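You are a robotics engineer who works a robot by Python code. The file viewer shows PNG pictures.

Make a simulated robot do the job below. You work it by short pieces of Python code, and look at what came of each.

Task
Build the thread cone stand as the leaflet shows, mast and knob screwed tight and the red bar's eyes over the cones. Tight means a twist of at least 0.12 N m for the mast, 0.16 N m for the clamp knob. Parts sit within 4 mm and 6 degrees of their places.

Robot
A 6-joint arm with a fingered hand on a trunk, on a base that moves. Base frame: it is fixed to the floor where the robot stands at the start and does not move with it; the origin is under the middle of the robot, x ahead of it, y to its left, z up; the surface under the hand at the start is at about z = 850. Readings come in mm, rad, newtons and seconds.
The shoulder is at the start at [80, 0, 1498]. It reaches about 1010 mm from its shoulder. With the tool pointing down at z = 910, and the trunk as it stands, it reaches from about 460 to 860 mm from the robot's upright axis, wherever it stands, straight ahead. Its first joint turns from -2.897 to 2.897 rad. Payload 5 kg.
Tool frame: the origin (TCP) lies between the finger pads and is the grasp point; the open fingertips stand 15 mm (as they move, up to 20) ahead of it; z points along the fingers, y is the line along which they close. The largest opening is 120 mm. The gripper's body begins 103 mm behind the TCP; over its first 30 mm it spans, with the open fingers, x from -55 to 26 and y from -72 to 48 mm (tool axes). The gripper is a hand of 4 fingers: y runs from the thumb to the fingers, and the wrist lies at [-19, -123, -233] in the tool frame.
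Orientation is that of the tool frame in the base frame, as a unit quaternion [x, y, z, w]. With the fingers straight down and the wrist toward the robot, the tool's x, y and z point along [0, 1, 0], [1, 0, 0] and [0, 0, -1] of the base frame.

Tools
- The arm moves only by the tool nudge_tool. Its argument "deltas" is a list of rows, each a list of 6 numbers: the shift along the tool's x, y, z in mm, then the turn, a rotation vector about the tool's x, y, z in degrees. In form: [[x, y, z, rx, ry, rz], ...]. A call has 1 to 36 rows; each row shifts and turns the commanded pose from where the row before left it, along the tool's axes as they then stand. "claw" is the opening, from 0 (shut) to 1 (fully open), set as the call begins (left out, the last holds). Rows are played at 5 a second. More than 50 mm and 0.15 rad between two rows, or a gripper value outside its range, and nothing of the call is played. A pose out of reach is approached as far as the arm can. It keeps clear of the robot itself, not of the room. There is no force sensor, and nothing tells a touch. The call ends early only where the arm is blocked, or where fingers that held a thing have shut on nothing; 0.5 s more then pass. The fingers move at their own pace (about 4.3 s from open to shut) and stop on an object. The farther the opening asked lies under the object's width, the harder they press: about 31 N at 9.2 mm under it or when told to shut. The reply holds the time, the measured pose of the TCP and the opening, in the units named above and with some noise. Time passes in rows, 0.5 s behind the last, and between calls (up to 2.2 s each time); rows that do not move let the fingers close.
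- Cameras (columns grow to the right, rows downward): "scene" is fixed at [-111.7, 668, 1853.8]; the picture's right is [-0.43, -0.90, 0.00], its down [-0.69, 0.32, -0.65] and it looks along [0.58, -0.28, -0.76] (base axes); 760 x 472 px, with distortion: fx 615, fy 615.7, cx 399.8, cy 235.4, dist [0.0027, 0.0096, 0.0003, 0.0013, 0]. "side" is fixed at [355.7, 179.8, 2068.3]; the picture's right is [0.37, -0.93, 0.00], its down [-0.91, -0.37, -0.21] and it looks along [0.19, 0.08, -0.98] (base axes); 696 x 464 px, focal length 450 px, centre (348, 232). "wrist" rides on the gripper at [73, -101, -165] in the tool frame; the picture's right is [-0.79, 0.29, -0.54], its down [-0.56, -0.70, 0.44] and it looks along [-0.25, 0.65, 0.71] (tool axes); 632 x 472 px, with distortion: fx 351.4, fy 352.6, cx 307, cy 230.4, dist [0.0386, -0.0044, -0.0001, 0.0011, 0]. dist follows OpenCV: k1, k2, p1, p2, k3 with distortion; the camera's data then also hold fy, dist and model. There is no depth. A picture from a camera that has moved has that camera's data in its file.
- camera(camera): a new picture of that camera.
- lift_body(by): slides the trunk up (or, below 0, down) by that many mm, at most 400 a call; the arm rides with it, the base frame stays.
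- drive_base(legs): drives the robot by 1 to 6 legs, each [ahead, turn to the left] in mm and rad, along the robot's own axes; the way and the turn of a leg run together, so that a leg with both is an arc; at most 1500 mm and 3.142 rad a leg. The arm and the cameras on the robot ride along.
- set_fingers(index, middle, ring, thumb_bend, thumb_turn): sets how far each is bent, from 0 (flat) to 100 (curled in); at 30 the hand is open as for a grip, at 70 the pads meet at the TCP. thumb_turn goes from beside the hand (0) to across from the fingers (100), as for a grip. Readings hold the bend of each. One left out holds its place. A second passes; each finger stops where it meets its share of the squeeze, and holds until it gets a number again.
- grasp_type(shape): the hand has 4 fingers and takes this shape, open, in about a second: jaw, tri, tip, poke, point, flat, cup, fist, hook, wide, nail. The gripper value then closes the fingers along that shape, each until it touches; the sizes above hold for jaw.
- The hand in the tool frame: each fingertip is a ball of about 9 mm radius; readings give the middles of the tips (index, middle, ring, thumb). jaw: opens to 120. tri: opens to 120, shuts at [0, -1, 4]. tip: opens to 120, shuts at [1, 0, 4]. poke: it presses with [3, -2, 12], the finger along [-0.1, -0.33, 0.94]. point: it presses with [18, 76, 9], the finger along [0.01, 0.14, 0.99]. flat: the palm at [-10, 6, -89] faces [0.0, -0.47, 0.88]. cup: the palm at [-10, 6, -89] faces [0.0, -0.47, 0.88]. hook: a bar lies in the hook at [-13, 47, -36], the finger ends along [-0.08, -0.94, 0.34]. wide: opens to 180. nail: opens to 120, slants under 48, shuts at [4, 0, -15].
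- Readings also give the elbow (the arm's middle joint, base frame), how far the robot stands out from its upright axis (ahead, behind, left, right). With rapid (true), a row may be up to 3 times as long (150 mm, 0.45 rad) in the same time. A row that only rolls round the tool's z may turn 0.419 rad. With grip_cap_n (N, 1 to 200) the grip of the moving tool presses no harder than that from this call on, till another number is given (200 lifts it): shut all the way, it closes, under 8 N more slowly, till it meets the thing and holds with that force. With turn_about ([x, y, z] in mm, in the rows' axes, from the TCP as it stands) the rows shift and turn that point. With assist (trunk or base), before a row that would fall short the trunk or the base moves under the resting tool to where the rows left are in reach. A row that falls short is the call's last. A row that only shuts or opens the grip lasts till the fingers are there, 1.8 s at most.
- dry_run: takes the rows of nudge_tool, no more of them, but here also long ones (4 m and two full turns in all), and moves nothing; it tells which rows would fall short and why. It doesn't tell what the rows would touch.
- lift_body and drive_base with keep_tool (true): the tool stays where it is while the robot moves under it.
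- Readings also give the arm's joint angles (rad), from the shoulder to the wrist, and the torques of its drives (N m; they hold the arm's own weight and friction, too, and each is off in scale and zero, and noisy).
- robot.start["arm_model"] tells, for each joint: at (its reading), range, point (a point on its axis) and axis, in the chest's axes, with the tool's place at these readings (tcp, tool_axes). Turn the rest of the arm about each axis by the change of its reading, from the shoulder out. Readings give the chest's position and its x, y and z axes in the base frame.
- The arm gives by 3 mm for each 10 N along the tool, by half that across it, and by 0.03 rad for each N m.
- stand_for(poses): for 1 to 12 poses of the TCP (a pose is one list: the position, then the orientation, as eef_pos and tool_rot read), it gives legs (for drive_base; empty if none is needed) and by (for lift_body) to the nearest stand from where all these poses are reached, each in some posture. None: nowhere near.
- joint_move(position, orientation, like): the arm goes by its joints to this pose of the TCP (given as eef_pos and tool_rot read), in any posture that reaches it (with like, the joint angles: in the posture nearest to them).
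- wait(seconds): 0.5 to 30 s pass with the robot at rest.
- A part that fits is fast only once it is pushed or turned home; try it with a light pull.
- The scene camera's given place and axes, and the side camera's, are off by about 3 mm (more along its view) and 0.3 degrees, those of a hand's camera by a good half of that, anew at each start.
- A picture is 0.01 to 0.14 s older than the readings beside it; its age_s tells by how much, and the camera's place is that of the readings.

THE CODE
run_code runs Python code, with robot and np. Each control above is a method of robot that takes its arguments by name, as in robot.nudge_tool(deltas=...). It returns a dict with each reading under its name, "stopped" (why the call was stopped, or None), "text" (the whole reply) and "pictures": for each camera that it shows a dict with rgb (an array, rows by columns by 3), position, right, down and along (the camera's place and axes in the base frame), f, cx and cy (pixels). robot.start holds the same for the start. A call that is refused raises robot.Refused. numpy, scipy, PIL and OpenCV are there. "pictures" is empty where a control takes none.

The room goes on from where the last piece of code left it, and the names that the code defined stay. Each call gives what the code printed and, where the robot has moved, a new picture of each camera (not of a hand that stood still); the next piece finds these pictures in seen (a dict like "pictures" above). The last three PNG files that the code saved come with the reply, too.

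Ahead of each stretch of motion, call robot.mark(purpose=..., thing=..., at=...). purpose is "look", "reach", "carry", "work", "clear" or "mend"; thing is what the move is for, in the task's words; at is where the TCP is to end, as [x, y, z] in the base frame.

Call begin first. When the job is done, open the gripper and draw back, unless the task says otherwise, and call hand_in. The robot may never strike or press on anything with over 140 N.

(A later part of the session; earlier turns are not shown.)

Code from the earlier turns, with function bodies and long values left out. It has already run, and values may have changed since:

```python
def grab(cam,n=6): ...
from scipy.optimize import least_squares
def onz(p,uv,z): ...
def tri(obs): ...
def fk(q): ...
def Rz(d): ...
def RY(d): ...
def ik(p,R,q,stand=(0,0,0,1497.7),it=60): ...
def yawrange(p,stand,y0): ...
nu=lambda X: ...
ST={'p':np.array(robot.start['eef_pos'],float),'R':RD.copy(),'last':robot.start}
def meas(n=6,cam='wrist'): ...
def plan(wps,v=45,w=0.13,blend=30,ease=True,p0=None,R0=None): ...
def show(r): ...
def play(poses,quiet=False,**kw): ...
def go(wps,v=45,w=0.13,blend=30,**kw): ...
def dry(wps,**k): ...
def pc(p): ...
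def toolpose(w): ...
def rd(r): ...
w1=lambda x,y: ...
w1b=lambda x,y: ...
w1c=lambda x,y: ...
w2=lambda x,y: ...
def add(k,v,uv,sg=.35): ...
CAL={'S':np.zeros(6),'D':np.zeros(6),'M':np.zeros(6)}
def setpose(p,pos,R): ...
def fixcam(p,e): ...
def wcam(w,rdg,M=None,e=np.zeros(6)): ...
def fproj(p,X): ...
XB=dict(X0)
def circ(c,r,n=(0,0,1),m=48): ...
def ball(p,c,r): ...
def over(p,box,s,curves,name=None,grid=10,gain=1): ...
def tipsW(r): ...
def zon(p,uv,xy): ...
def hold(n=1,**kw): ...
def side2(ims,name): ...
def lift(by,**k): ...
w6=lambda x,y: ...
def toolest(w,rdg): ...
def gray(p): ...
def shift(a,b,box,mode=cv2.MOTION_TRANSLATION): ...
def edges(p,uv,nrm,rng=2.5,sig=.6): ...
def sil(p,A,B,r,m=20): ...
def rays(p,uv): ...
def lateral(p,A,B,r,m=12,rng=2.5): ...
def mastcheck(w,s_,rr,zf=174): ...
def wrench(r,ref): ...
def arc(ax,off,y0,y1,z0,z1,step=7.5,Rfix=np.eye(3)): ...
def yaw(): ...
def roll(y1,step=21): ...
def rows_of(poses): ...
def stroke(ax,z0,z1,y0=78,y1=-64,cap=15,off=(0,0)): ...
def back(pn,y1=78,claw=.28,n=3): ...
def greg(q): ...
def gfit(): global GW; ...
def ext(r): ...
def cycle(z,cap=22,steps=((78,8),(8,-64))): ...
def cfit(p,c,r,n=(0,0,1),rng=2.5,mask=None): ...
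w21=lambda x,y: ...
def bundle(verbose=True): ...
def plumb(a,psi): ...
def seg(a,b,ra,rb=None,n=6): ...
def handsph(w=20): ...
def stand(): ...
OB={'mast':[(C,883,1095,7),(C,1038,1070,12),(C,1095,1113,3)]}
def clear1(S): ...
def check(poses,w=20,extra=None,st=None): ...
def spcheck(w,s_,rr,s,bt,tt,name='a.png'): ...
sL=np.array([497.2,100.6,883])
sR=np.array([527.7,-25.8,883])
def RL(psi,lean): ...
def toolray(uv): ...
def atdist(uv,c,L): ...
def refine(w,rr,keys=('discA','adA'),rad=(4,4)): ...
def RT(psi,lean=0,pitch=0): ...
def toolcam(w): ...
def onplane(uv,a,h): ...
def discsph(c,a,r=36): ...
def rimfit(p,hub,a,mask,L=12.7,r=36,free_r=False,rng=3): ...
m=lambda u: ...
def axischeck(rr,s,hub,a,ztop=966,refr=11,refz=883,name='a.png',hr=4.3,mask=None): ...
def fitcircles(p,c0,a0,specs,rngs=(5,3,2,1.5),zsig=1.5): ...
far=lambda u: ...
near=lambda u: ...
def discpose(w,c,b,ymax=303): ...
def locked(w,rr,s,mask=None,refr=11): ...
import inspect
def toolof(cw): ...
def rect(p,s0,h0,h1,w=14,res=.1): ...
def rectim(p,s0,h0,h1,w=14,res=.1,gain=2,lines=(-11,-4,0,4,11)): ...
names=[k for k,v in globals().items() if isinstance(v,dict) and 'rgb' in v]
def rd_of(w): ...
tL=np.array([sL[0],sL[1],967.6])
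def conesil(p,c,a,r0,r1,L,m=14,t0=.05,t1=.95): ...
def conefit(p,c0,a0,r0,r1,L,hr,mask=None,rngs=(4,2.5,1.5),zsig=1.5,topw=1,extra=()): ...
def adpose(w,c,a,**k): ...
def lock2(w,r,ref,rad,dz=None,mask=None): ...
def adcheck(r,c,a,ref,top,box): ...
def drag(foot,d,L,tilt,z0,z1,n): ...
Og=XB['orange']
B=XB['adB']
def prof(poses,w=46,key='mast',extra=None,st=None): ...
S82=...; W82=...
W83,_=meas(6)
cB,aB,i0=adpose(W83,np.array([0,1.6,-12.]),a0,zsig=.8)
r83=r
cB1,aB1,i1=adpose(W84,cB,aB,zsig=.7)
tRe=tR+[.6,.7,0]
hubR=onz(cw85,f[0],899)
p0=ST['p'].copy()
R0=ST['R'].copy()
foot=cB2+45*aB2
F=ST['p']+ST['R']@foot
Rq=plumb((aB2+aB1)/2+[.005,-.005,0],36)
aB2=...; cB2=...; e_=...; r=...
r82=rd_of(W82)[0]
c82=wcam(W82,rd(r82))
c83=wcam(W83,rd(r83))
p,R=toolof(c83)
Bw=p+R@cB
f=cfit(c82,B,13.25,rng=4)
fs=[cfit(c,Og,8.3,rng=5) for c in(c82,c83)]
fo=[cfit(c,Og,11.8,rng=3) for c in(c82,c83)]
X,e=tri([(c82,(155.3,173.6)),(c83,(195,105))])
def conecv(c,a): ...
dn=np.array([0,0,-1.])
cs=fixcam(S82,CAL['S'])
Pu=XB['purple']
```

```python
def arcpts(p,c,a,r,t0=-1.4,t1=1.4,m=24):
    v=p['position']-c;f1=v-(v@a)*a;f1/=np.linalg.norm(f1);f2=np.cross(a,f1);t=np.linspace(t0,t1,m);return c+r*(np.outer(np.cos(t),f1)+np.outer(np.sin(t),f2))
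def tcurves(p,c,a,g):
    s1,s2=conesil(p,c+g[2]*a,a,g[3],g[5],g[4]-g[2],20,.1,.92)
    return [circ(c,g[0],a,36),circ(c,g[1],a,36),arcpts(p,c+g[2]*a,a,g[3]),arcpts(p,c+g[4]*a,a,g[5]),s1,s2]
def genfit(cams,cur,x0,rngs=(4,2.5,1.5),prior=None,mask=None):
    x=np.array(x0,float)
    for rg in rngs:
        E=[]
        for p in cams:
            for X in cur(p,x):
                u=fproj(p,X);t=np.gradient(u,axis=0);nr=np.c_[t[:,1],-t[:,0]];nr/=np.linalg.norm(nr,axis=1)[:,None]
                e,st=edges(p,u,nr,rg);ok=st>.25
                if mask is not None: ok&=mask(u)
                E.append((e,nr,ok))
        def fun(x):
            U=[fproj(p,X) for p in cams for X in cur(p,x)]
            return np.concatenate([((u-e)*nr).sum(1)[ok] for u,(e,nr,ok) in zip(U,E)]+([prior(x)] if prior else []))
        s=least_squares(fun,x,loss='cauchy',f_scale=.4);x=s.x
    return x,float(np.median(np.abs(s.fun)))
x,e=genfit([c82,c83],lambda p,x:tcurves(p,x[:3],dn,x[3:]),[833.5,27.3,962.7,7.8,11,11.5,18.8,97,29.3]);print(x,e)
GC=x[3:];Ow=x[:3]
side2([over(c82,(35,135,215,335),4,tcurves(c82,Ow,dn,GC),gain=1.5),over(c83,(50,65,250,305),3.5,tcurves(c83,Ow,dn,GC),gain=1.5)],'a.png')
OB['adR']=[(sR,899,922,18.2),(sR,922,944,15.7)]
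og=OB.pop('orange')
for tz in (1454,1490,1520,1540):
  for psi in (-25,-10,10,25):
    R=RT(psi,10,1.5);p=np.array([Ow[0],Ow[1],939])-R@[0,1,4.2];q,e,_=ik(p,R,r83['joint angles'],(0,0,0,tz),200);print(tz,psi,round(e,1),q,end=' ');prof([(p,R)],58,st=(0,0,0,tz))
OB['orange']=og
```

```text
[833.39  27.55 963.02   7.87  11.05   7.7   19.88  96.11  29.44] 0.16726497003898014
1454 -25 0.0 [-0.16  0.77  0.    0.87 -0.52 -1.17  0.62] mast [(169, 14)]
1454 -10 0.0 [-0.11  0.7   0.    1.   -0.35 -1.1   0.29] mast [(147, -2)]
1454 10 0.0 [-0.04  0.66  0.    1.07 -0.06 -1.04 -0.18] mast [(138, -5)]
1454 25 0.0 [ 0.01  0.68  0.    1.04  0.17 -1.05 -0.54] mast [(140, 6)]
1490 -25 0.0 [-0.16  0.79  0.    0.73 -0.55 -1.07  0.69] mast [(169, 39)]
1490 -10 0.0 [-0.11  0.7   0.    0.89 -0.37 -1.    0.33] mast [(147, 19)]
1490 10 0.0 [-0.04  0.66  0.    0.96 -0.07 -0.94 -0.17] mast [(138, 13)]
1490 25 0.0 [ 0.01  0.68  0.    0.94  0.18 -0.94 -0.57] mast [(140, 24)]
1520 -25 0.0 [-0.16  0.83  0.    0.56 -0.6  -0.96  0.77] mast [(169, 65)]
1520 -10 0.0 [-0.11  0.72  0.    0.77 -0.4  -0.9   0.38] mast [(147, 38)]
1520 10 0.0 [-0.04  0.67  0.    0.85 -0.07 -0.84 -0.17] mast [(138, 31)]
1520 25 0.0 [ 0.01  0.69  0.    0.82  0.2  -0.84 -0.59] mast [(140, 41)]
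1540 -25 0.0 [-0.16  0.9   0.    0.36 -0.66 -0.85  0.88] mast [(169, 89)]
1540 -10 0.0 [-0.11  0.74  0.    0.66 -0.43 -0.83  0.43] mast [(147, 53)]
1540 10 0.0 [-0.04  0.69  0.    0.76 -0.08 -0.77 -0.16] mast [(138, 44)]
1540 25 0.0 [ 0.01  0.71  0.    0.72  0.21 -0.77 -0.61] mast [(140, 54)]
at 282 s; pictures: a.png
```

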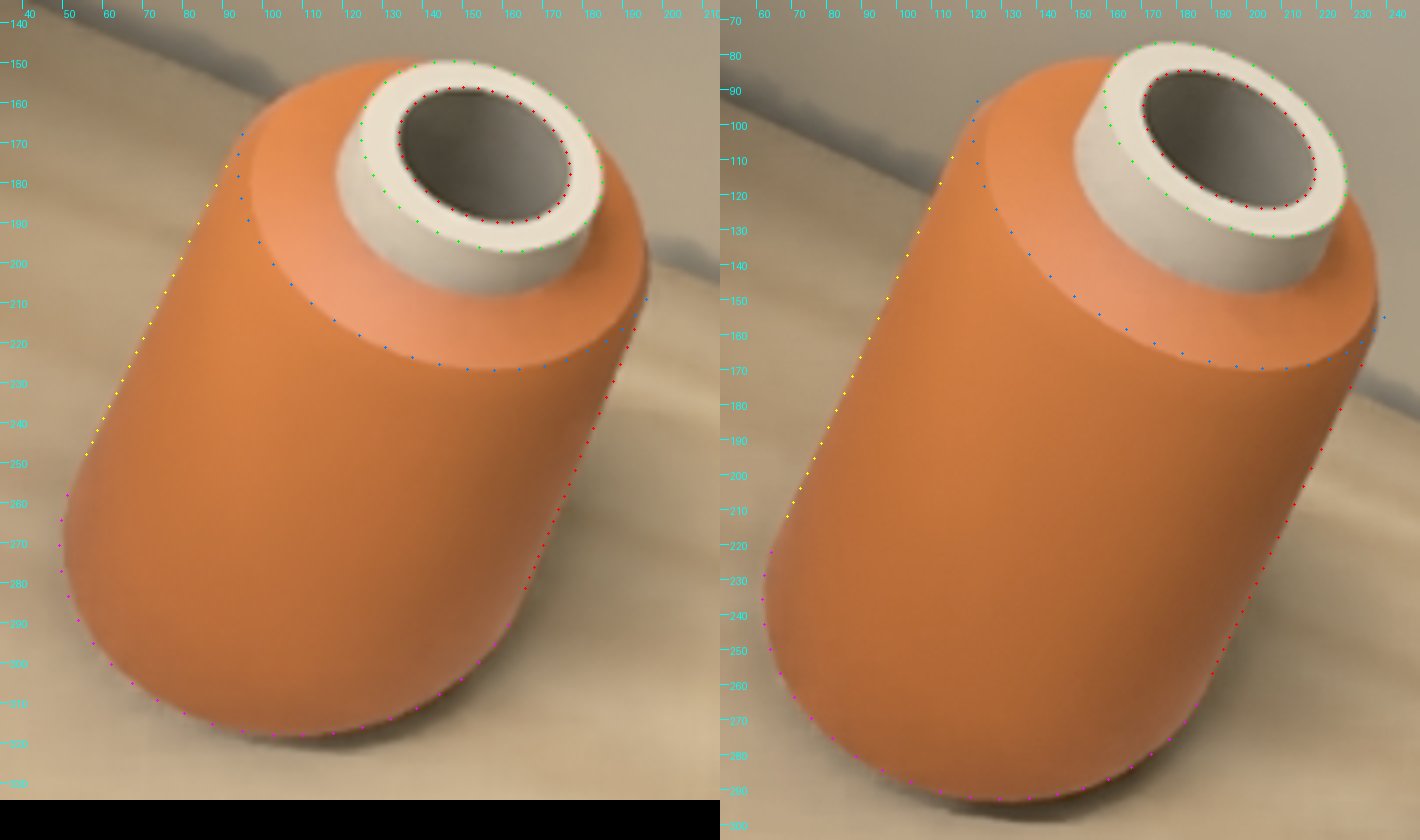

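```python
RO=RT(24,10,1.5);pO=np.array([Ow[0]+.5,Ow[1]+1.2,940.])-RO@[0,1,4.2]
p0=ST['p'].copy();R0=ST['R'].copy();p1=p0+[0,0,86.5];st=(0,0,0,1538.5)
wps=[(p1+[60,-12,20],R0),(np.array([740,5,1045.]),RO),(pO+[-3,0,75],RO),(pO+[0,0,6],RO)]
P=plan(wps,v=38,blend=32,p0=p1,R0=R0)+[(pO+[0,0,2],RO),(pO,RO)]
OB['orange']=[(Ow,852,900,30),(Ow,900,925,26),(Ow,925,952,22),(Ow,952,963,11)]
check(P,w=60,st=st);o=prof(P,60,st=st);o2=prof(P,60,'orange',st=st)
if o.min()>=14 and o2[:,0].min()>=2:
    robot.mark(purpose='clear',thing='second cone adapter',at=p1.round().tolist())
    r=play([(p0+[0,0,.7],R0),(p0+[0,0,1.5],R0),(p0+[0,0,1.5],R0)],claw=.38)
    r=lift(85);print(ext(r))
    robot.mark(purpose='reach',thing='orange thread cone',at=pO.round().tolist())
    r=play(P,claw=.5);print(ext(r));r89=r
    W89,_=meas(6);S89=grab('scene',16);D89=grab('side',16)
```

```text
n 14 ik 0.0 [ 0.01  0.71  0.    0.74  0.19 -0.78 -0.58] {'mast': (36.6, 0), 'discR': (110.5, 0), 'discL': (145.2, 0), 'adL': (116.9, 0), 'spindles': (45.7, 0), 'adR': (65.3, 0), 'orange': (7.1, 13), 'leaflet': (53.4, 9), 'wall': (18.6, 11)}
mast [(36, 160), (61, 154), (80, 141), (82, 122), (75, 105), (83, 90), (101, 79), (124, 73), (147, 73), (150, 66), (145, 57), (144, 54), (143, 53), (142, 52)]
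orange [(233, 441), (210, 428), (180, 409), (148, 386), (120, 363), (95, 341), (72, 317), (54, 290), (42, 263), (25, 232), (8, 207), (7, 197), (7, 194), (7, 192)]
t 283.6 stop None pos [528.4, -25.6, 931.0] err [-0.03 -2.99 -1.73] rerr [-0.25  0.05  0.15] w 45.5
  tips [[11.5, 32.3, 5.2], [-11.3, 31.7, 4.8], [-33.1, -9.2, -66.4], [0.2, -33.4, 3.1]] bend [54.0, 55.0, 95.0, 54.0, 100.0]
  q [0.312, 0.023, 0.0, 1.998, 0.518, -1.573, -0.829] tq [0.06, 12.6, 0.7, 9.9, 1.39, 0.97, 0.27] chest [-0.1, -0.4, 1453.5] elbow [128.2, -14.1, 1049.6]
t 285.2 stop None pos [528.8, -25.3, 1015.1] err [ 0.37 -2.69 -2.63] rerr [-0.25  0.04  0.25] w 45.5
  tips [[11.5, 32.3, 5.2], [-11.3, 31.7, 4.8], [-33.8, -8.9, -65.8], [0.2, -33.4, 3.1]] bend [54.0, 55.0, 95.0, 54.0, 100.0]
  q [0.312, 0.023, 0.0, 1.998, 0.518, -1.571, -0.829] tq [0.26, 12.66, 0.54, 10.19, 1.38, 0.88, 0.33] chest [0.8, 1.7, 1538.1] elbow [125.7, -12.8, 1130.9]
[ 0.54  0.27 -1.12  0.   -0.03  0.03]
t 288.3 stop None pos [833.3, 27.3, 942.4] err [ 0.72 -1.66 -1.71] rerr [-0.11 -0.03  0.21] w 57.8
  tips [[10.6, 39.0, 4.6], [-10.9, 39.2, 4.5], [-32.7, -7.9, -64.9], [-0.9, -39.9, 3.2]] bend [50.0, 50.0, 95.0, 52.0, 100.0]
  q [0.01, 0.71, 0.0, 0.73, 0.197, -0.771, -0.59] tq [0.38, 26.84, 0.63, 10.86, 0.83, 1.47, 0.26] chest [0.7, 1.8, 1538.1] elbow [375.7, -1.1, 1253.7]
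[-0.13  0.23 -0.19 -0.06  0.08 -0.06]
at 288 s; pictures: scene, wrist, side
```

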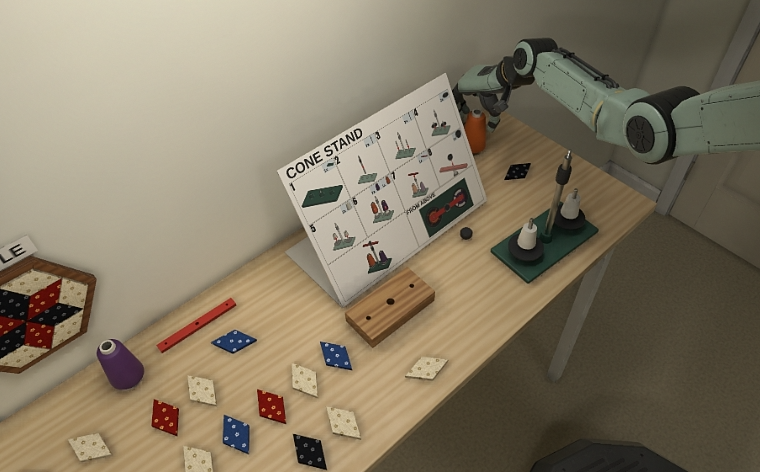

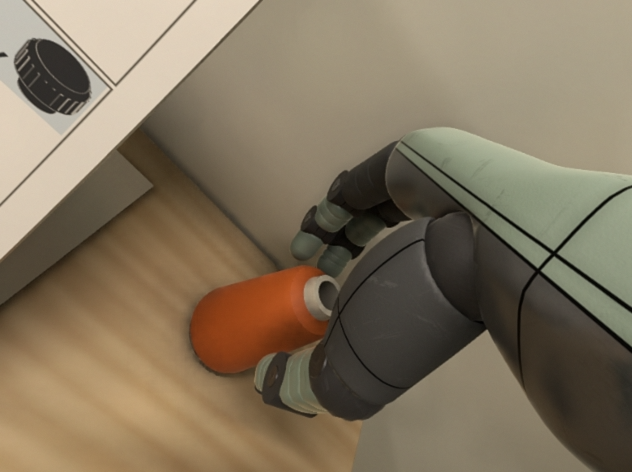

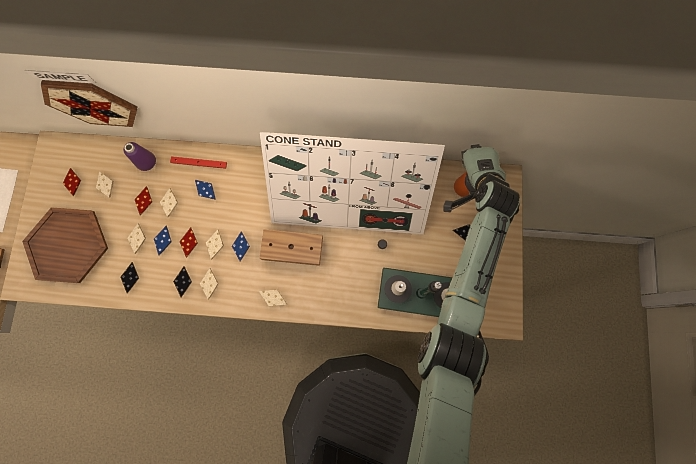

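```python
def tcur(p,c,a):
    s1,s2=conesil(p,c+7.7*a,a,19.88,29.44,88.4,20,.12,.92)
    return [circ(c,7.87,a,36),circ(c,11.05,a,36),arcpts(p,c+96.1*a,a,29.44),s1,s2]
from matplotlib.path import Path as MP
```

```text
Traceback (most recent call last):
  File "code124", line 4, in <module>
    from matplotlib.path import Path as MP
ModuleNotFoundError: No module named 'matplotlib'
at 288 s; pictures: none, as the robot has not moved
```

```python
def notthumb(u): return ~(((u[:,0]-338)+(u[:,1]-296)*.33>-1)|((u[:,1]>338)&(u[:,0]>250)))
def cpose(w,c0,a0,zsig=1.0):
    tc=toolcam(w);a0=a0/np.linalg.norm(a0)
    def ca(x):
        a=a0+[x[3]/100,x[4]/100,0];return c0+x[:3],a/np.linalg.norm(a)
    x,e=genfit([tc],lambda p,x:tcur(p,*ca(x)),np.zeros(5),rngs=(4,3,2,1.5),prior=lambda x:np.array([x[:3]@a0/zsig]),mask=notthumb)
    c,a=ca(x);print('top',c,'axis',a.round(3).tolist(),'foot',c+111.5*a,'at tips',c+a*(4.2-c[2])/a[2],round(e,2))
    return c,a,over(tc,(175,240,360,395),5,tcur(tc,c,a),gain=1.4)
p,R=rd(r89);cO,aO,i0=cpose(W89,R.T@(Ow-p),R.T@dn)
t_=cO+aO*(4.2-cO[2])/aO[2];d=np.array([t_[0],t_[1]-.3,0])
if np.linalg.norm(d)<3.5:
    p1=ST['p']+ST['R']@d*(1 if np.linalg.norm(d)>1 else 0);p1[2]=ST['p'][2]
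    r=play([(p1,ST['R'])]*6,claw=0,grip_cap_n=12);print(ext(r))
    W90,_=meas(6);cO1,aO1,i1=cpose(W90,cO-d,aO);side2([i0,i1],'a.png')
else: i0.save('a.png')
```

```text
top [ -2.22   0.19 -22.87] axis [0.182, -0.036, 0.983] foot [18.02 -3.78 86.71] at tips [ 2.78 -0.79  4.2 ] 0.15
t 290.0 stop None pos [830.5, 29.7, 942.2] err [ 0.02 -1.31 -1.91] rerr [-0.17 -0.13  0.21] w 34.1
  tips [[11.3, 22.7, 4.7], [-10.9, 26.6, 4.3], [-32.2, -7.6, -67.3], [0.6, -29.2, 2.9]] bend [61.0, 59.0, 97.0, 57.0, 100.0]
  q [0.007, 0.695, 0.0, 0.757, 0.192, -0.782, -0.581] tq [0.08, 27.1, 0.68, 10.34, 0.77, 1.34, 0.31] chest [0.6, 1.7, 1538.1] elbow [369.1, -2.7, 1248.2]
[-0.14 -0.04 -0.11  0.03 -0.05  0.04]
top [ -5.5  -0.2 -22.9] axis [0.16, -0.038, 0.986] foot [12.3  -4.49 87.09] at tips [-1.11 -1.26  4.2 ] 0.43
at 290 s; pictures: scene, wrist, side, a.png
```

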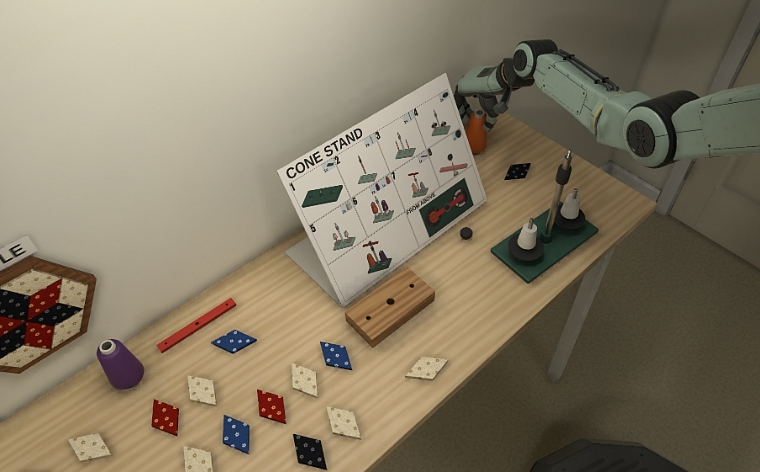

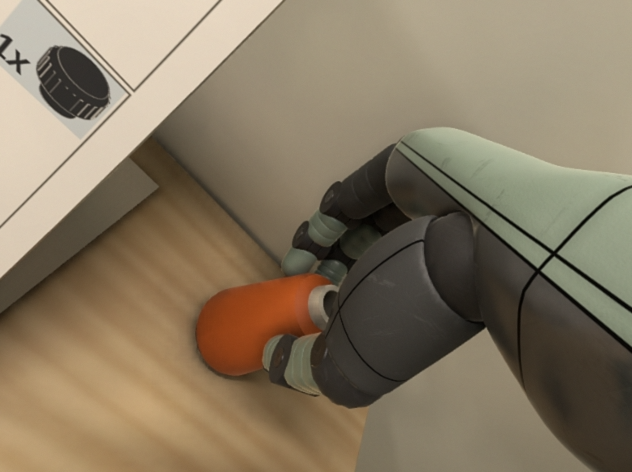

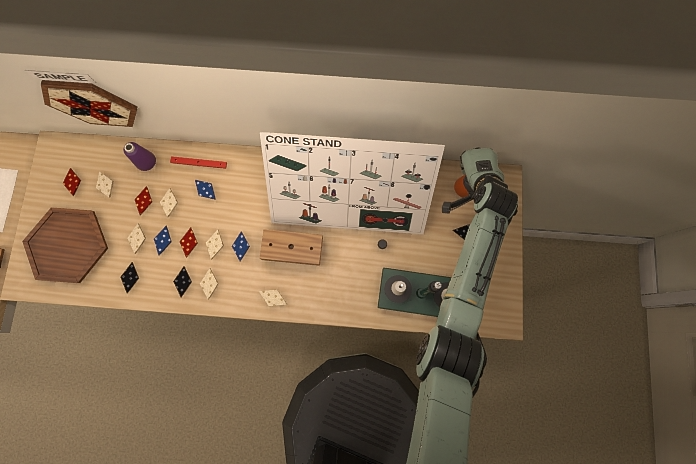

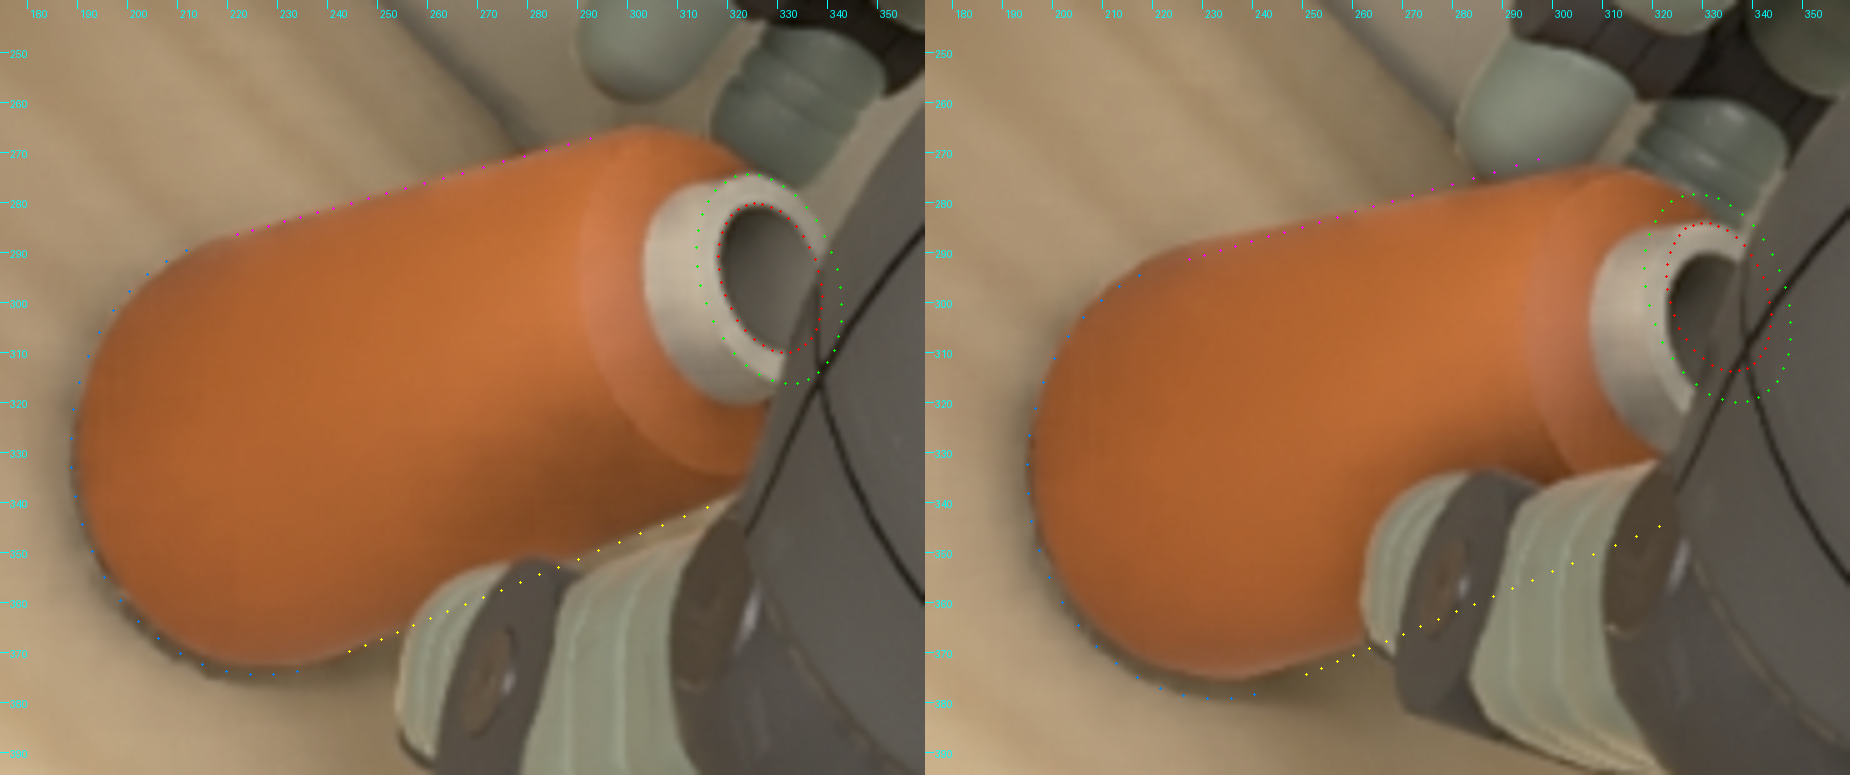

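```python
cO1,aO1,i1=cpose(W90,cO+[-2.8,-4.3,0],aO+[0,.04,0])
fO=cO1+111.5*aO1;Rq=plumb((aO1+aO)/2,27);pH=tL+[1,1.5,20]-Rq@fO
ex=seg(cO1+25*aO1,cO1+90*aO1,22,29,6)
p0=ST['p'].copy()
P=plan([(p0+[0,0,45],ST['R']),(np.array([700,40,1068.]),RO),(pH+[70,4,3],Rq),(pH,Rq)],v=34,blend=40)+[(pH,Rq)]
og=OB.pop('orange');check(P,w=36,extra=ex);o=prof(P,36,extra=ex);o2=prof(P,36,'leaflet',extra=ex)
if o.min()>=20 and o2.min()>=25:
    robot.mark(purpose='carry',thing='orange thread cone',at=(pH-[0,0,98]).round().tolist())
    r=play(P);print(ext(r));r91=r
    W91,_=meas(6);S91=grab('scene',16)
    cO2,aO2,i2=cpose(W91,cO1,aO1);side2([i1,i2],'a.png')
    cw=wcam(W91,rd(r));cs=fixcam(S91,CAL['S']);p,R=toolof(cw);print('foot',p+R@(cO2+111.5*aO2)-tL,R@aO2)
    over(cs,(505,150,585,265),8,tcur(cs,p+R@cO2,R@aO2),gain=1.5,name='b.png')
```

```text
top [ -6.56  -3.56 -22.94] axis [0.175, 0.023, 0.984] foot [12.92 -0.96 86.81] at tips [-1.74 -2.92  4.2 ] 0.19
n 16 ik 0.0 [-0.22 -0.07  0.    2.3   0.01 -1.56 -0.31] {'mast': (26.8, 13), 'discR': (125.0, 13), 'discL': (81.1, 15), 'adL': (36.1, 15), 'spindles': (12.1, 15), 'adR': (102.6, 13), 'leaflet': (36.2, 4), 'wall': (27.1, 0)}
mast [(144, 53), (146, 60), (134, 60), (118, 62), (107, 69), (103, 80), (104, 90), (89, 101), (66, 111), (47, 124), (37, 138), (36, 154), (29, 171), (26, 183), (27, 189), (27, 189)]
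leaflet [(51, 136), (50, 147), (43, 168), (40, 192), (36, 218), (43, 245), (47, 269), (56, 290), (70, 309), (90, 328), (111, 348), (134, 370), (158, 395), (177, 413), (184, 421), (184, 421)]
t 293.6 stop None pos [497.3, 102.5, 1074.0] err [-0.02 -2.24 -1.33] rerr [ 0.12 -0.09 -0.16] w 31.9
  tips [[11.2, 22.1, 4.8], [-12.2, 25.1, 5.5], [-33.2, -4.9, -76.6], [0.6, -29.2, 2.9]] bend [62.0, 59.0, 100.0, 57.0, 100.0]
  q [-0.218, -0.072, 0.0, 2.297, 0.012, -1.55, -0.307] tq [0.36, 10.61, 0.66, 9.97, 0.57, 1.51, 0.26] chest [0.8, 1.9, 1538.1] elbow [89.8, 4.4, 1127.9]
[-0.39  0.05 -0.5  -0.04 -0.06 -0.08]
top [ -6.58  -3.16 -23.04] axis [0.149, 0.01, 0.989] foot [10.07 -2.08 87.2 ] at tips [-2.46 -2.89  4.2 ] 0.17
foot [ 1.47 -3.72 18.78] [ 0.03 -0.02 -1.  ]
at 294 s; pictures: scene, wrist, side, a.png, b.png
```

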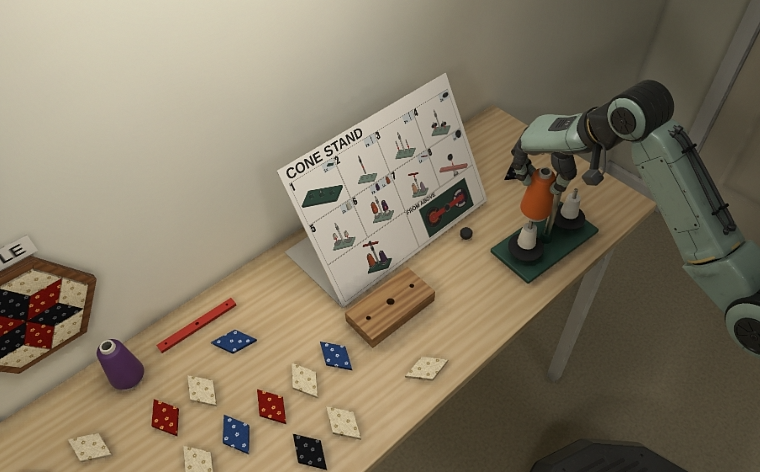

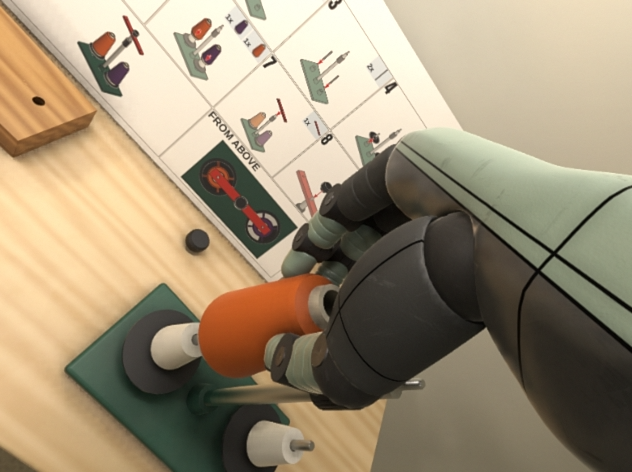

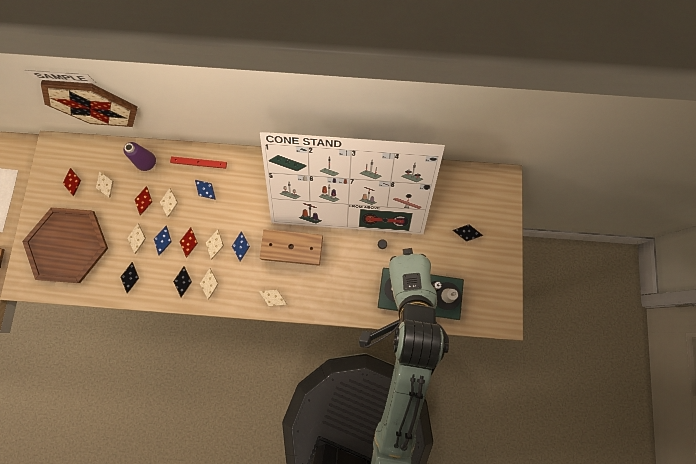

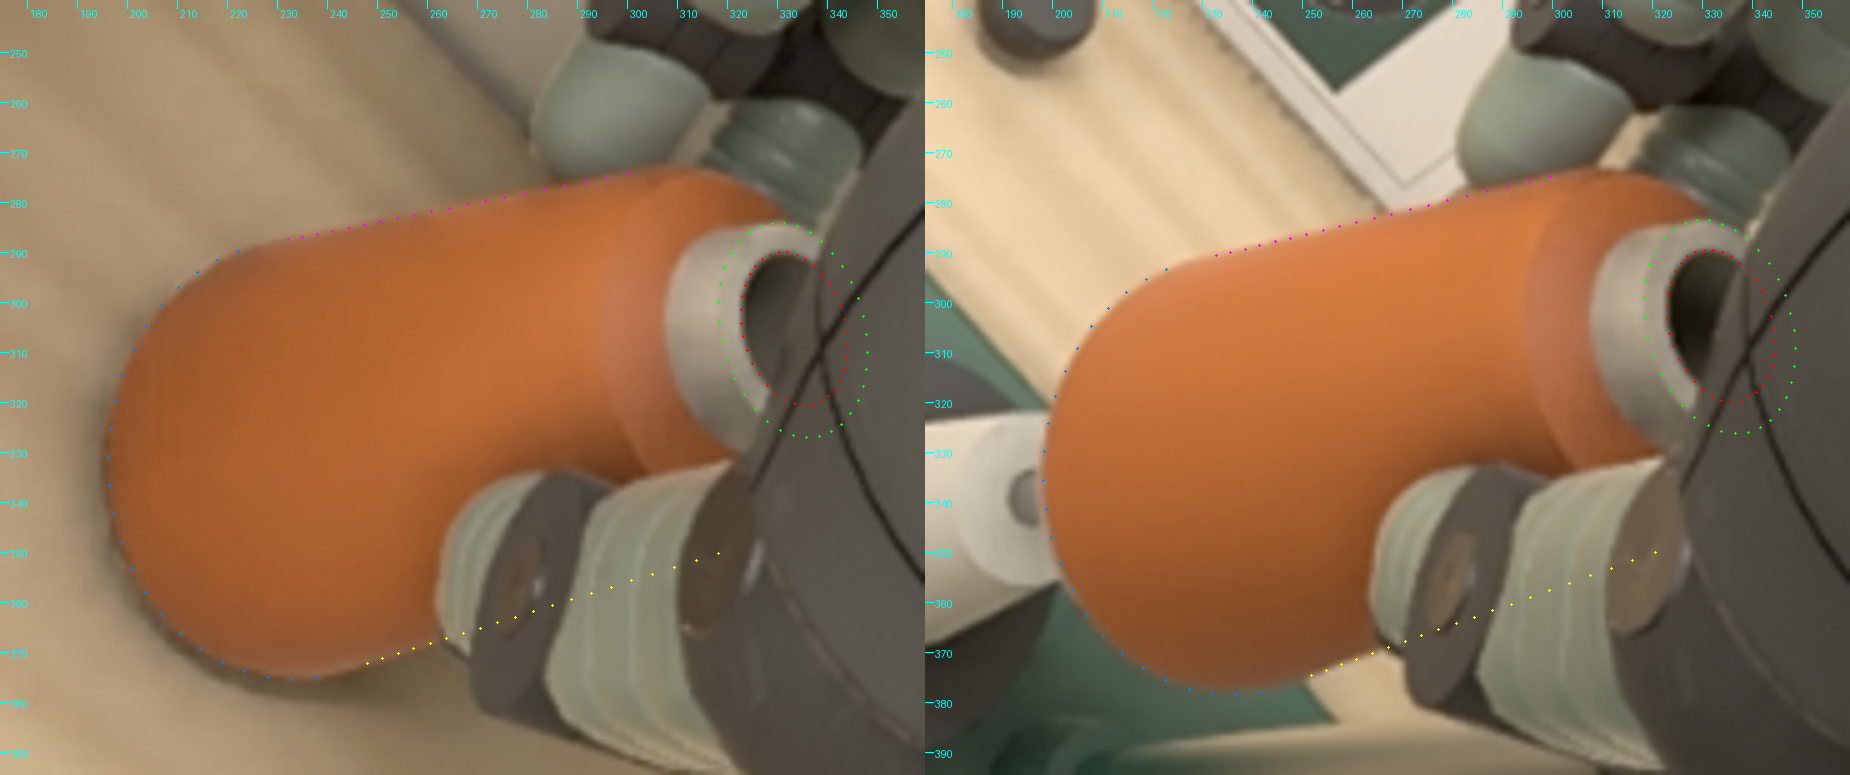

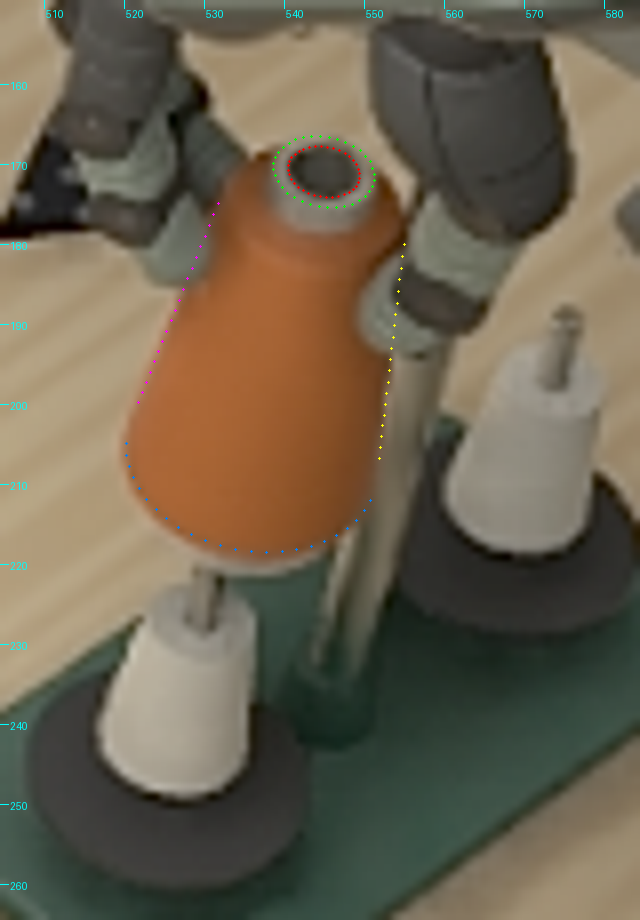

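```python
fO=cO2+111.5*aO2;Rq=plumb(aO2,27);T0=np.array([sL[0]+.8,sL[1]+2.2,0])
P=plan([(T0+[0,0,960]-Rq@fO,Rq),(T0+[0,0,902]-Rq@fO,Rq)],v=15,blend=8)
check(P,w=34);check([(T0+[0,0,888]-Rq@fO,Rq)],w=60)
r=play(P);e_=ext(r);print(e_)
n=0
while e_[2]<1.5 and n<4:
    r=play([(ST['p']-[0,0,2],Rq),(ST['p']-[0,0,4],Rq)],quiet=True);e_=ext(r);p,R=rd(r);print((p+R@fO),e_);n+=1
r92=r;W92,_=meas(6);S92=grab('scene',16)
cO3,aO3,i2=cpose(W92,cO2,aO2)
cs=fixcam(S92,CAL['S']);p,R=rd(r);print('foot',p+R@(cO3+111.5*aO3),R@aO3)
side2([i2,over(cs,(495,180,575,275),8,tcur(cs,p+R@cO3,R@aO3),gain=1.5)],'b.png')
```

```text
n 8 ik 94.4 [ 0.27  0.48  0.    0.39  0.12 -0.31 -0.78] {'mast': (22.5, 7), 'discR': (33.9, 7), 'discL': (77.9, 7), 'adL': (33.4, 7), 'spindles': (16.0, 7), 'adR': (31.6, 7), 'leaflet': (166.8, 7), 'wall': (318.7, 3)}
n 1 ik 101.4 [ 0.28  0.61  0.    0.09  0.24 -0.13 -0.91] {'mast': (21.5, 0), 'discR': (31.5, 0), 'discL': (67.8, 0), 'adL': (24.7, 0), 'spindles': (21.1, 0), 'adR': (31.1, 0), 'leaflet': (148.6, 0), 'wall': (311.0, 0)}
t 295.4 stop None pos [498.7, 103.9, 988.2] err [-0.52 -2.96 -1.51] rerr [-0.05 -0.31  0.42] w 31.8
  tips [[11.2, 21.0, 5.5], [-11.1, 25.2, 4.3], [-33.2, -4.9, -76.6], [-0.5, -28.4, 3.1]] bend [62.0, 59.0, 100.0, 57.0, 100.0]
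  q [-0.204, -0.143, 0.0, 2.1, 0.047, -1.302, -0.321] tq [0.16, 8.91, 0.61, 11.38, 0.57, 1.64, 0.3] chest [0.6, 1.7, 1538.1] elbow [60.9, -5.1, 1130.7]
[ 8.07 -4.83  3.12  0.7   1.18  1.48]
top [ -6.35  -3.28 -23.06] axis [0.145, 0.009, 0.989] foot [ 9.85 -2.33 87.26] at tips [-2.35 -3.05  4.2 ] 0.11
foot [497.87  99.44 900.48] [ 0.01 -0.01 -1.  ]
at 295 s; pictures: scene, wrist, side, b.png
```

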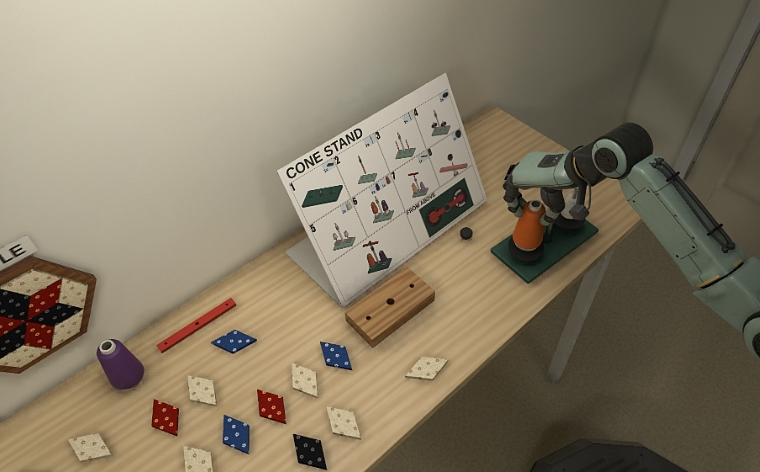

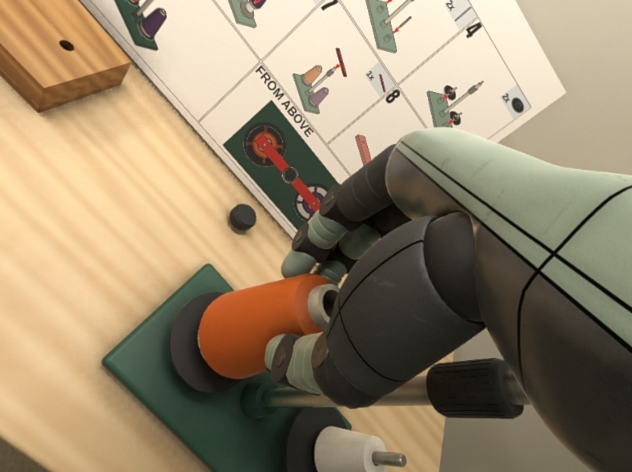

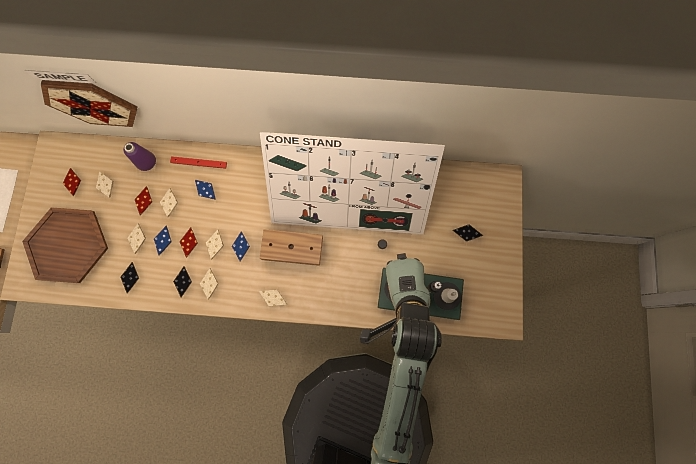

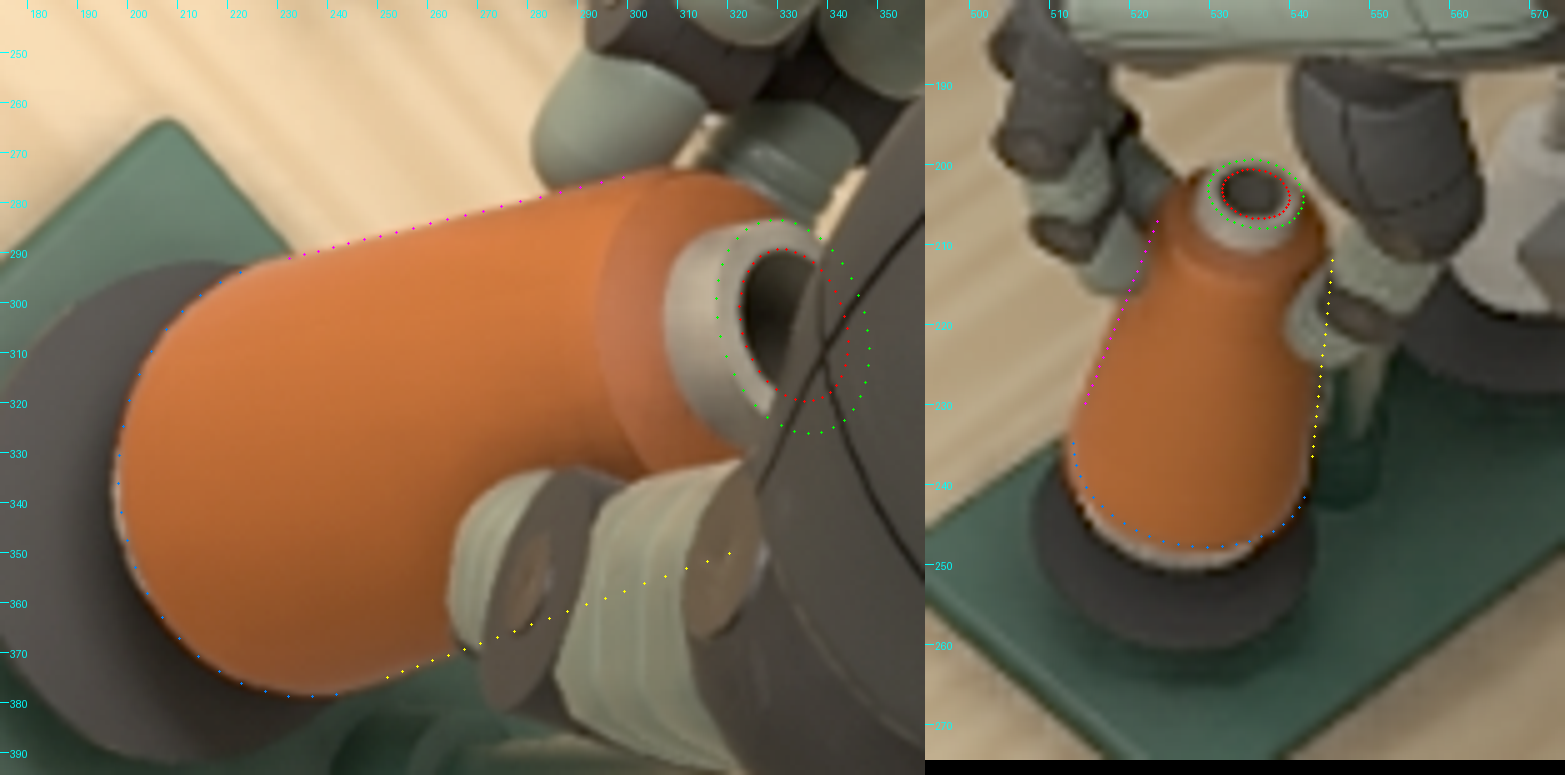

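```python
T0=np.array(robot.start['arm_model']['tcp'],float);print(T0)
print(fk(np.array(r92['joint angles']))[0]+r92['chest position'],r92['eef_pos'],ext(r92),ext(r91))
import builtins
used=set()
for k,v in list(globals().items()):
    if inspect.isfunction(v) and v.__globals__ is globals():
        def names(co):
            s=set(co.co_names)
            for c in co.co_consts:
                if hasattr(c,'co_names'): s|=names(c)
            return s
        used|={n for n in names(v.__code__) if n in globals() and not callable(globals()[n]) and not inspect.ismodule(globals()[n])}
print(sorted(used))
```

```text
[ 586.5 -102.2 -385.1]
[499.43 106.34 988.06] [498.7, 103.9, 988.2] [ 0.5   0.2  -1.13 -0.03  0.18  0.03] [-0.39  0.05 -0.5  -0.04 -0.06 -0.08]
['AX', 'AXM', 'C', 'CAL', 'CAM', 'D0', 'FREE', 'GW', 'JI', 'LB', 'LOG', 'LT', 'LU', 'MP', 'MPN', 'MR', 'N', 'OB', 'OBS', 'PS', 'PT', 'R0m', 'RD', 'RG', 'Rm', 'S0', 'S13', 'SGT', 'ST', 'T0', 'U', 'VW', 'W0', 'XB', 'q0', 'r_', 'robot', 'x']
at 295 s; pictures: none, as the robot has not moved
```

```python
e_=ext(ST['last']);n=0
while e_[2]<1.0 and n<4:
    r=play([(ST['p']-[0,0,2.5],Rq),(ST['p']-[0,0,4.8],Rq)],quiet=True);e_=ext(r);p,R=rd(r);print((p+R@fO),ST['p'][2],e_);n+=1
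r93=r;W93,_=meas(6);S93=grab('scene',16)
cO3,aO3,i2=cpose(W93,cO3,aO3)
cs=fixcam(S93,CAL['S']);p,R=rd(r);print('foot',p+R@(cO3+111.5*aO3),R@aO3)
side2([i2,over(cs,(495,180,575,275),8,tcur(cs,p+R@cO3,R@aO3),gain=1.5)],'b.png')
```

```text
[497.48 101.66 894.79] 984.9062312539378 [-0.18 -0.12 -0.27  0.01  0.13  0.02]
[498.68 102.06 889.49] 980.1062312539378 [-0.32  0.05 -0.35 -0.01  0.14  0.03]
[499.17 101.05 889.28] 975.3062312539379 [-0.09  0.74  6.12 -0.08  0.06 -0.06]
top [ -6.75  -3.2  -23.05] axis [0.159, 0.009, 0.987] foot [11.04 -2.22 87.02] at tips [-2.35 -2.96  4.2 ] 0.2
foot [498.59 101.86 889.32] [ 0.    0.01 -1.  ]
at 298 s; pictures: scene, wrist, side, b.png
```

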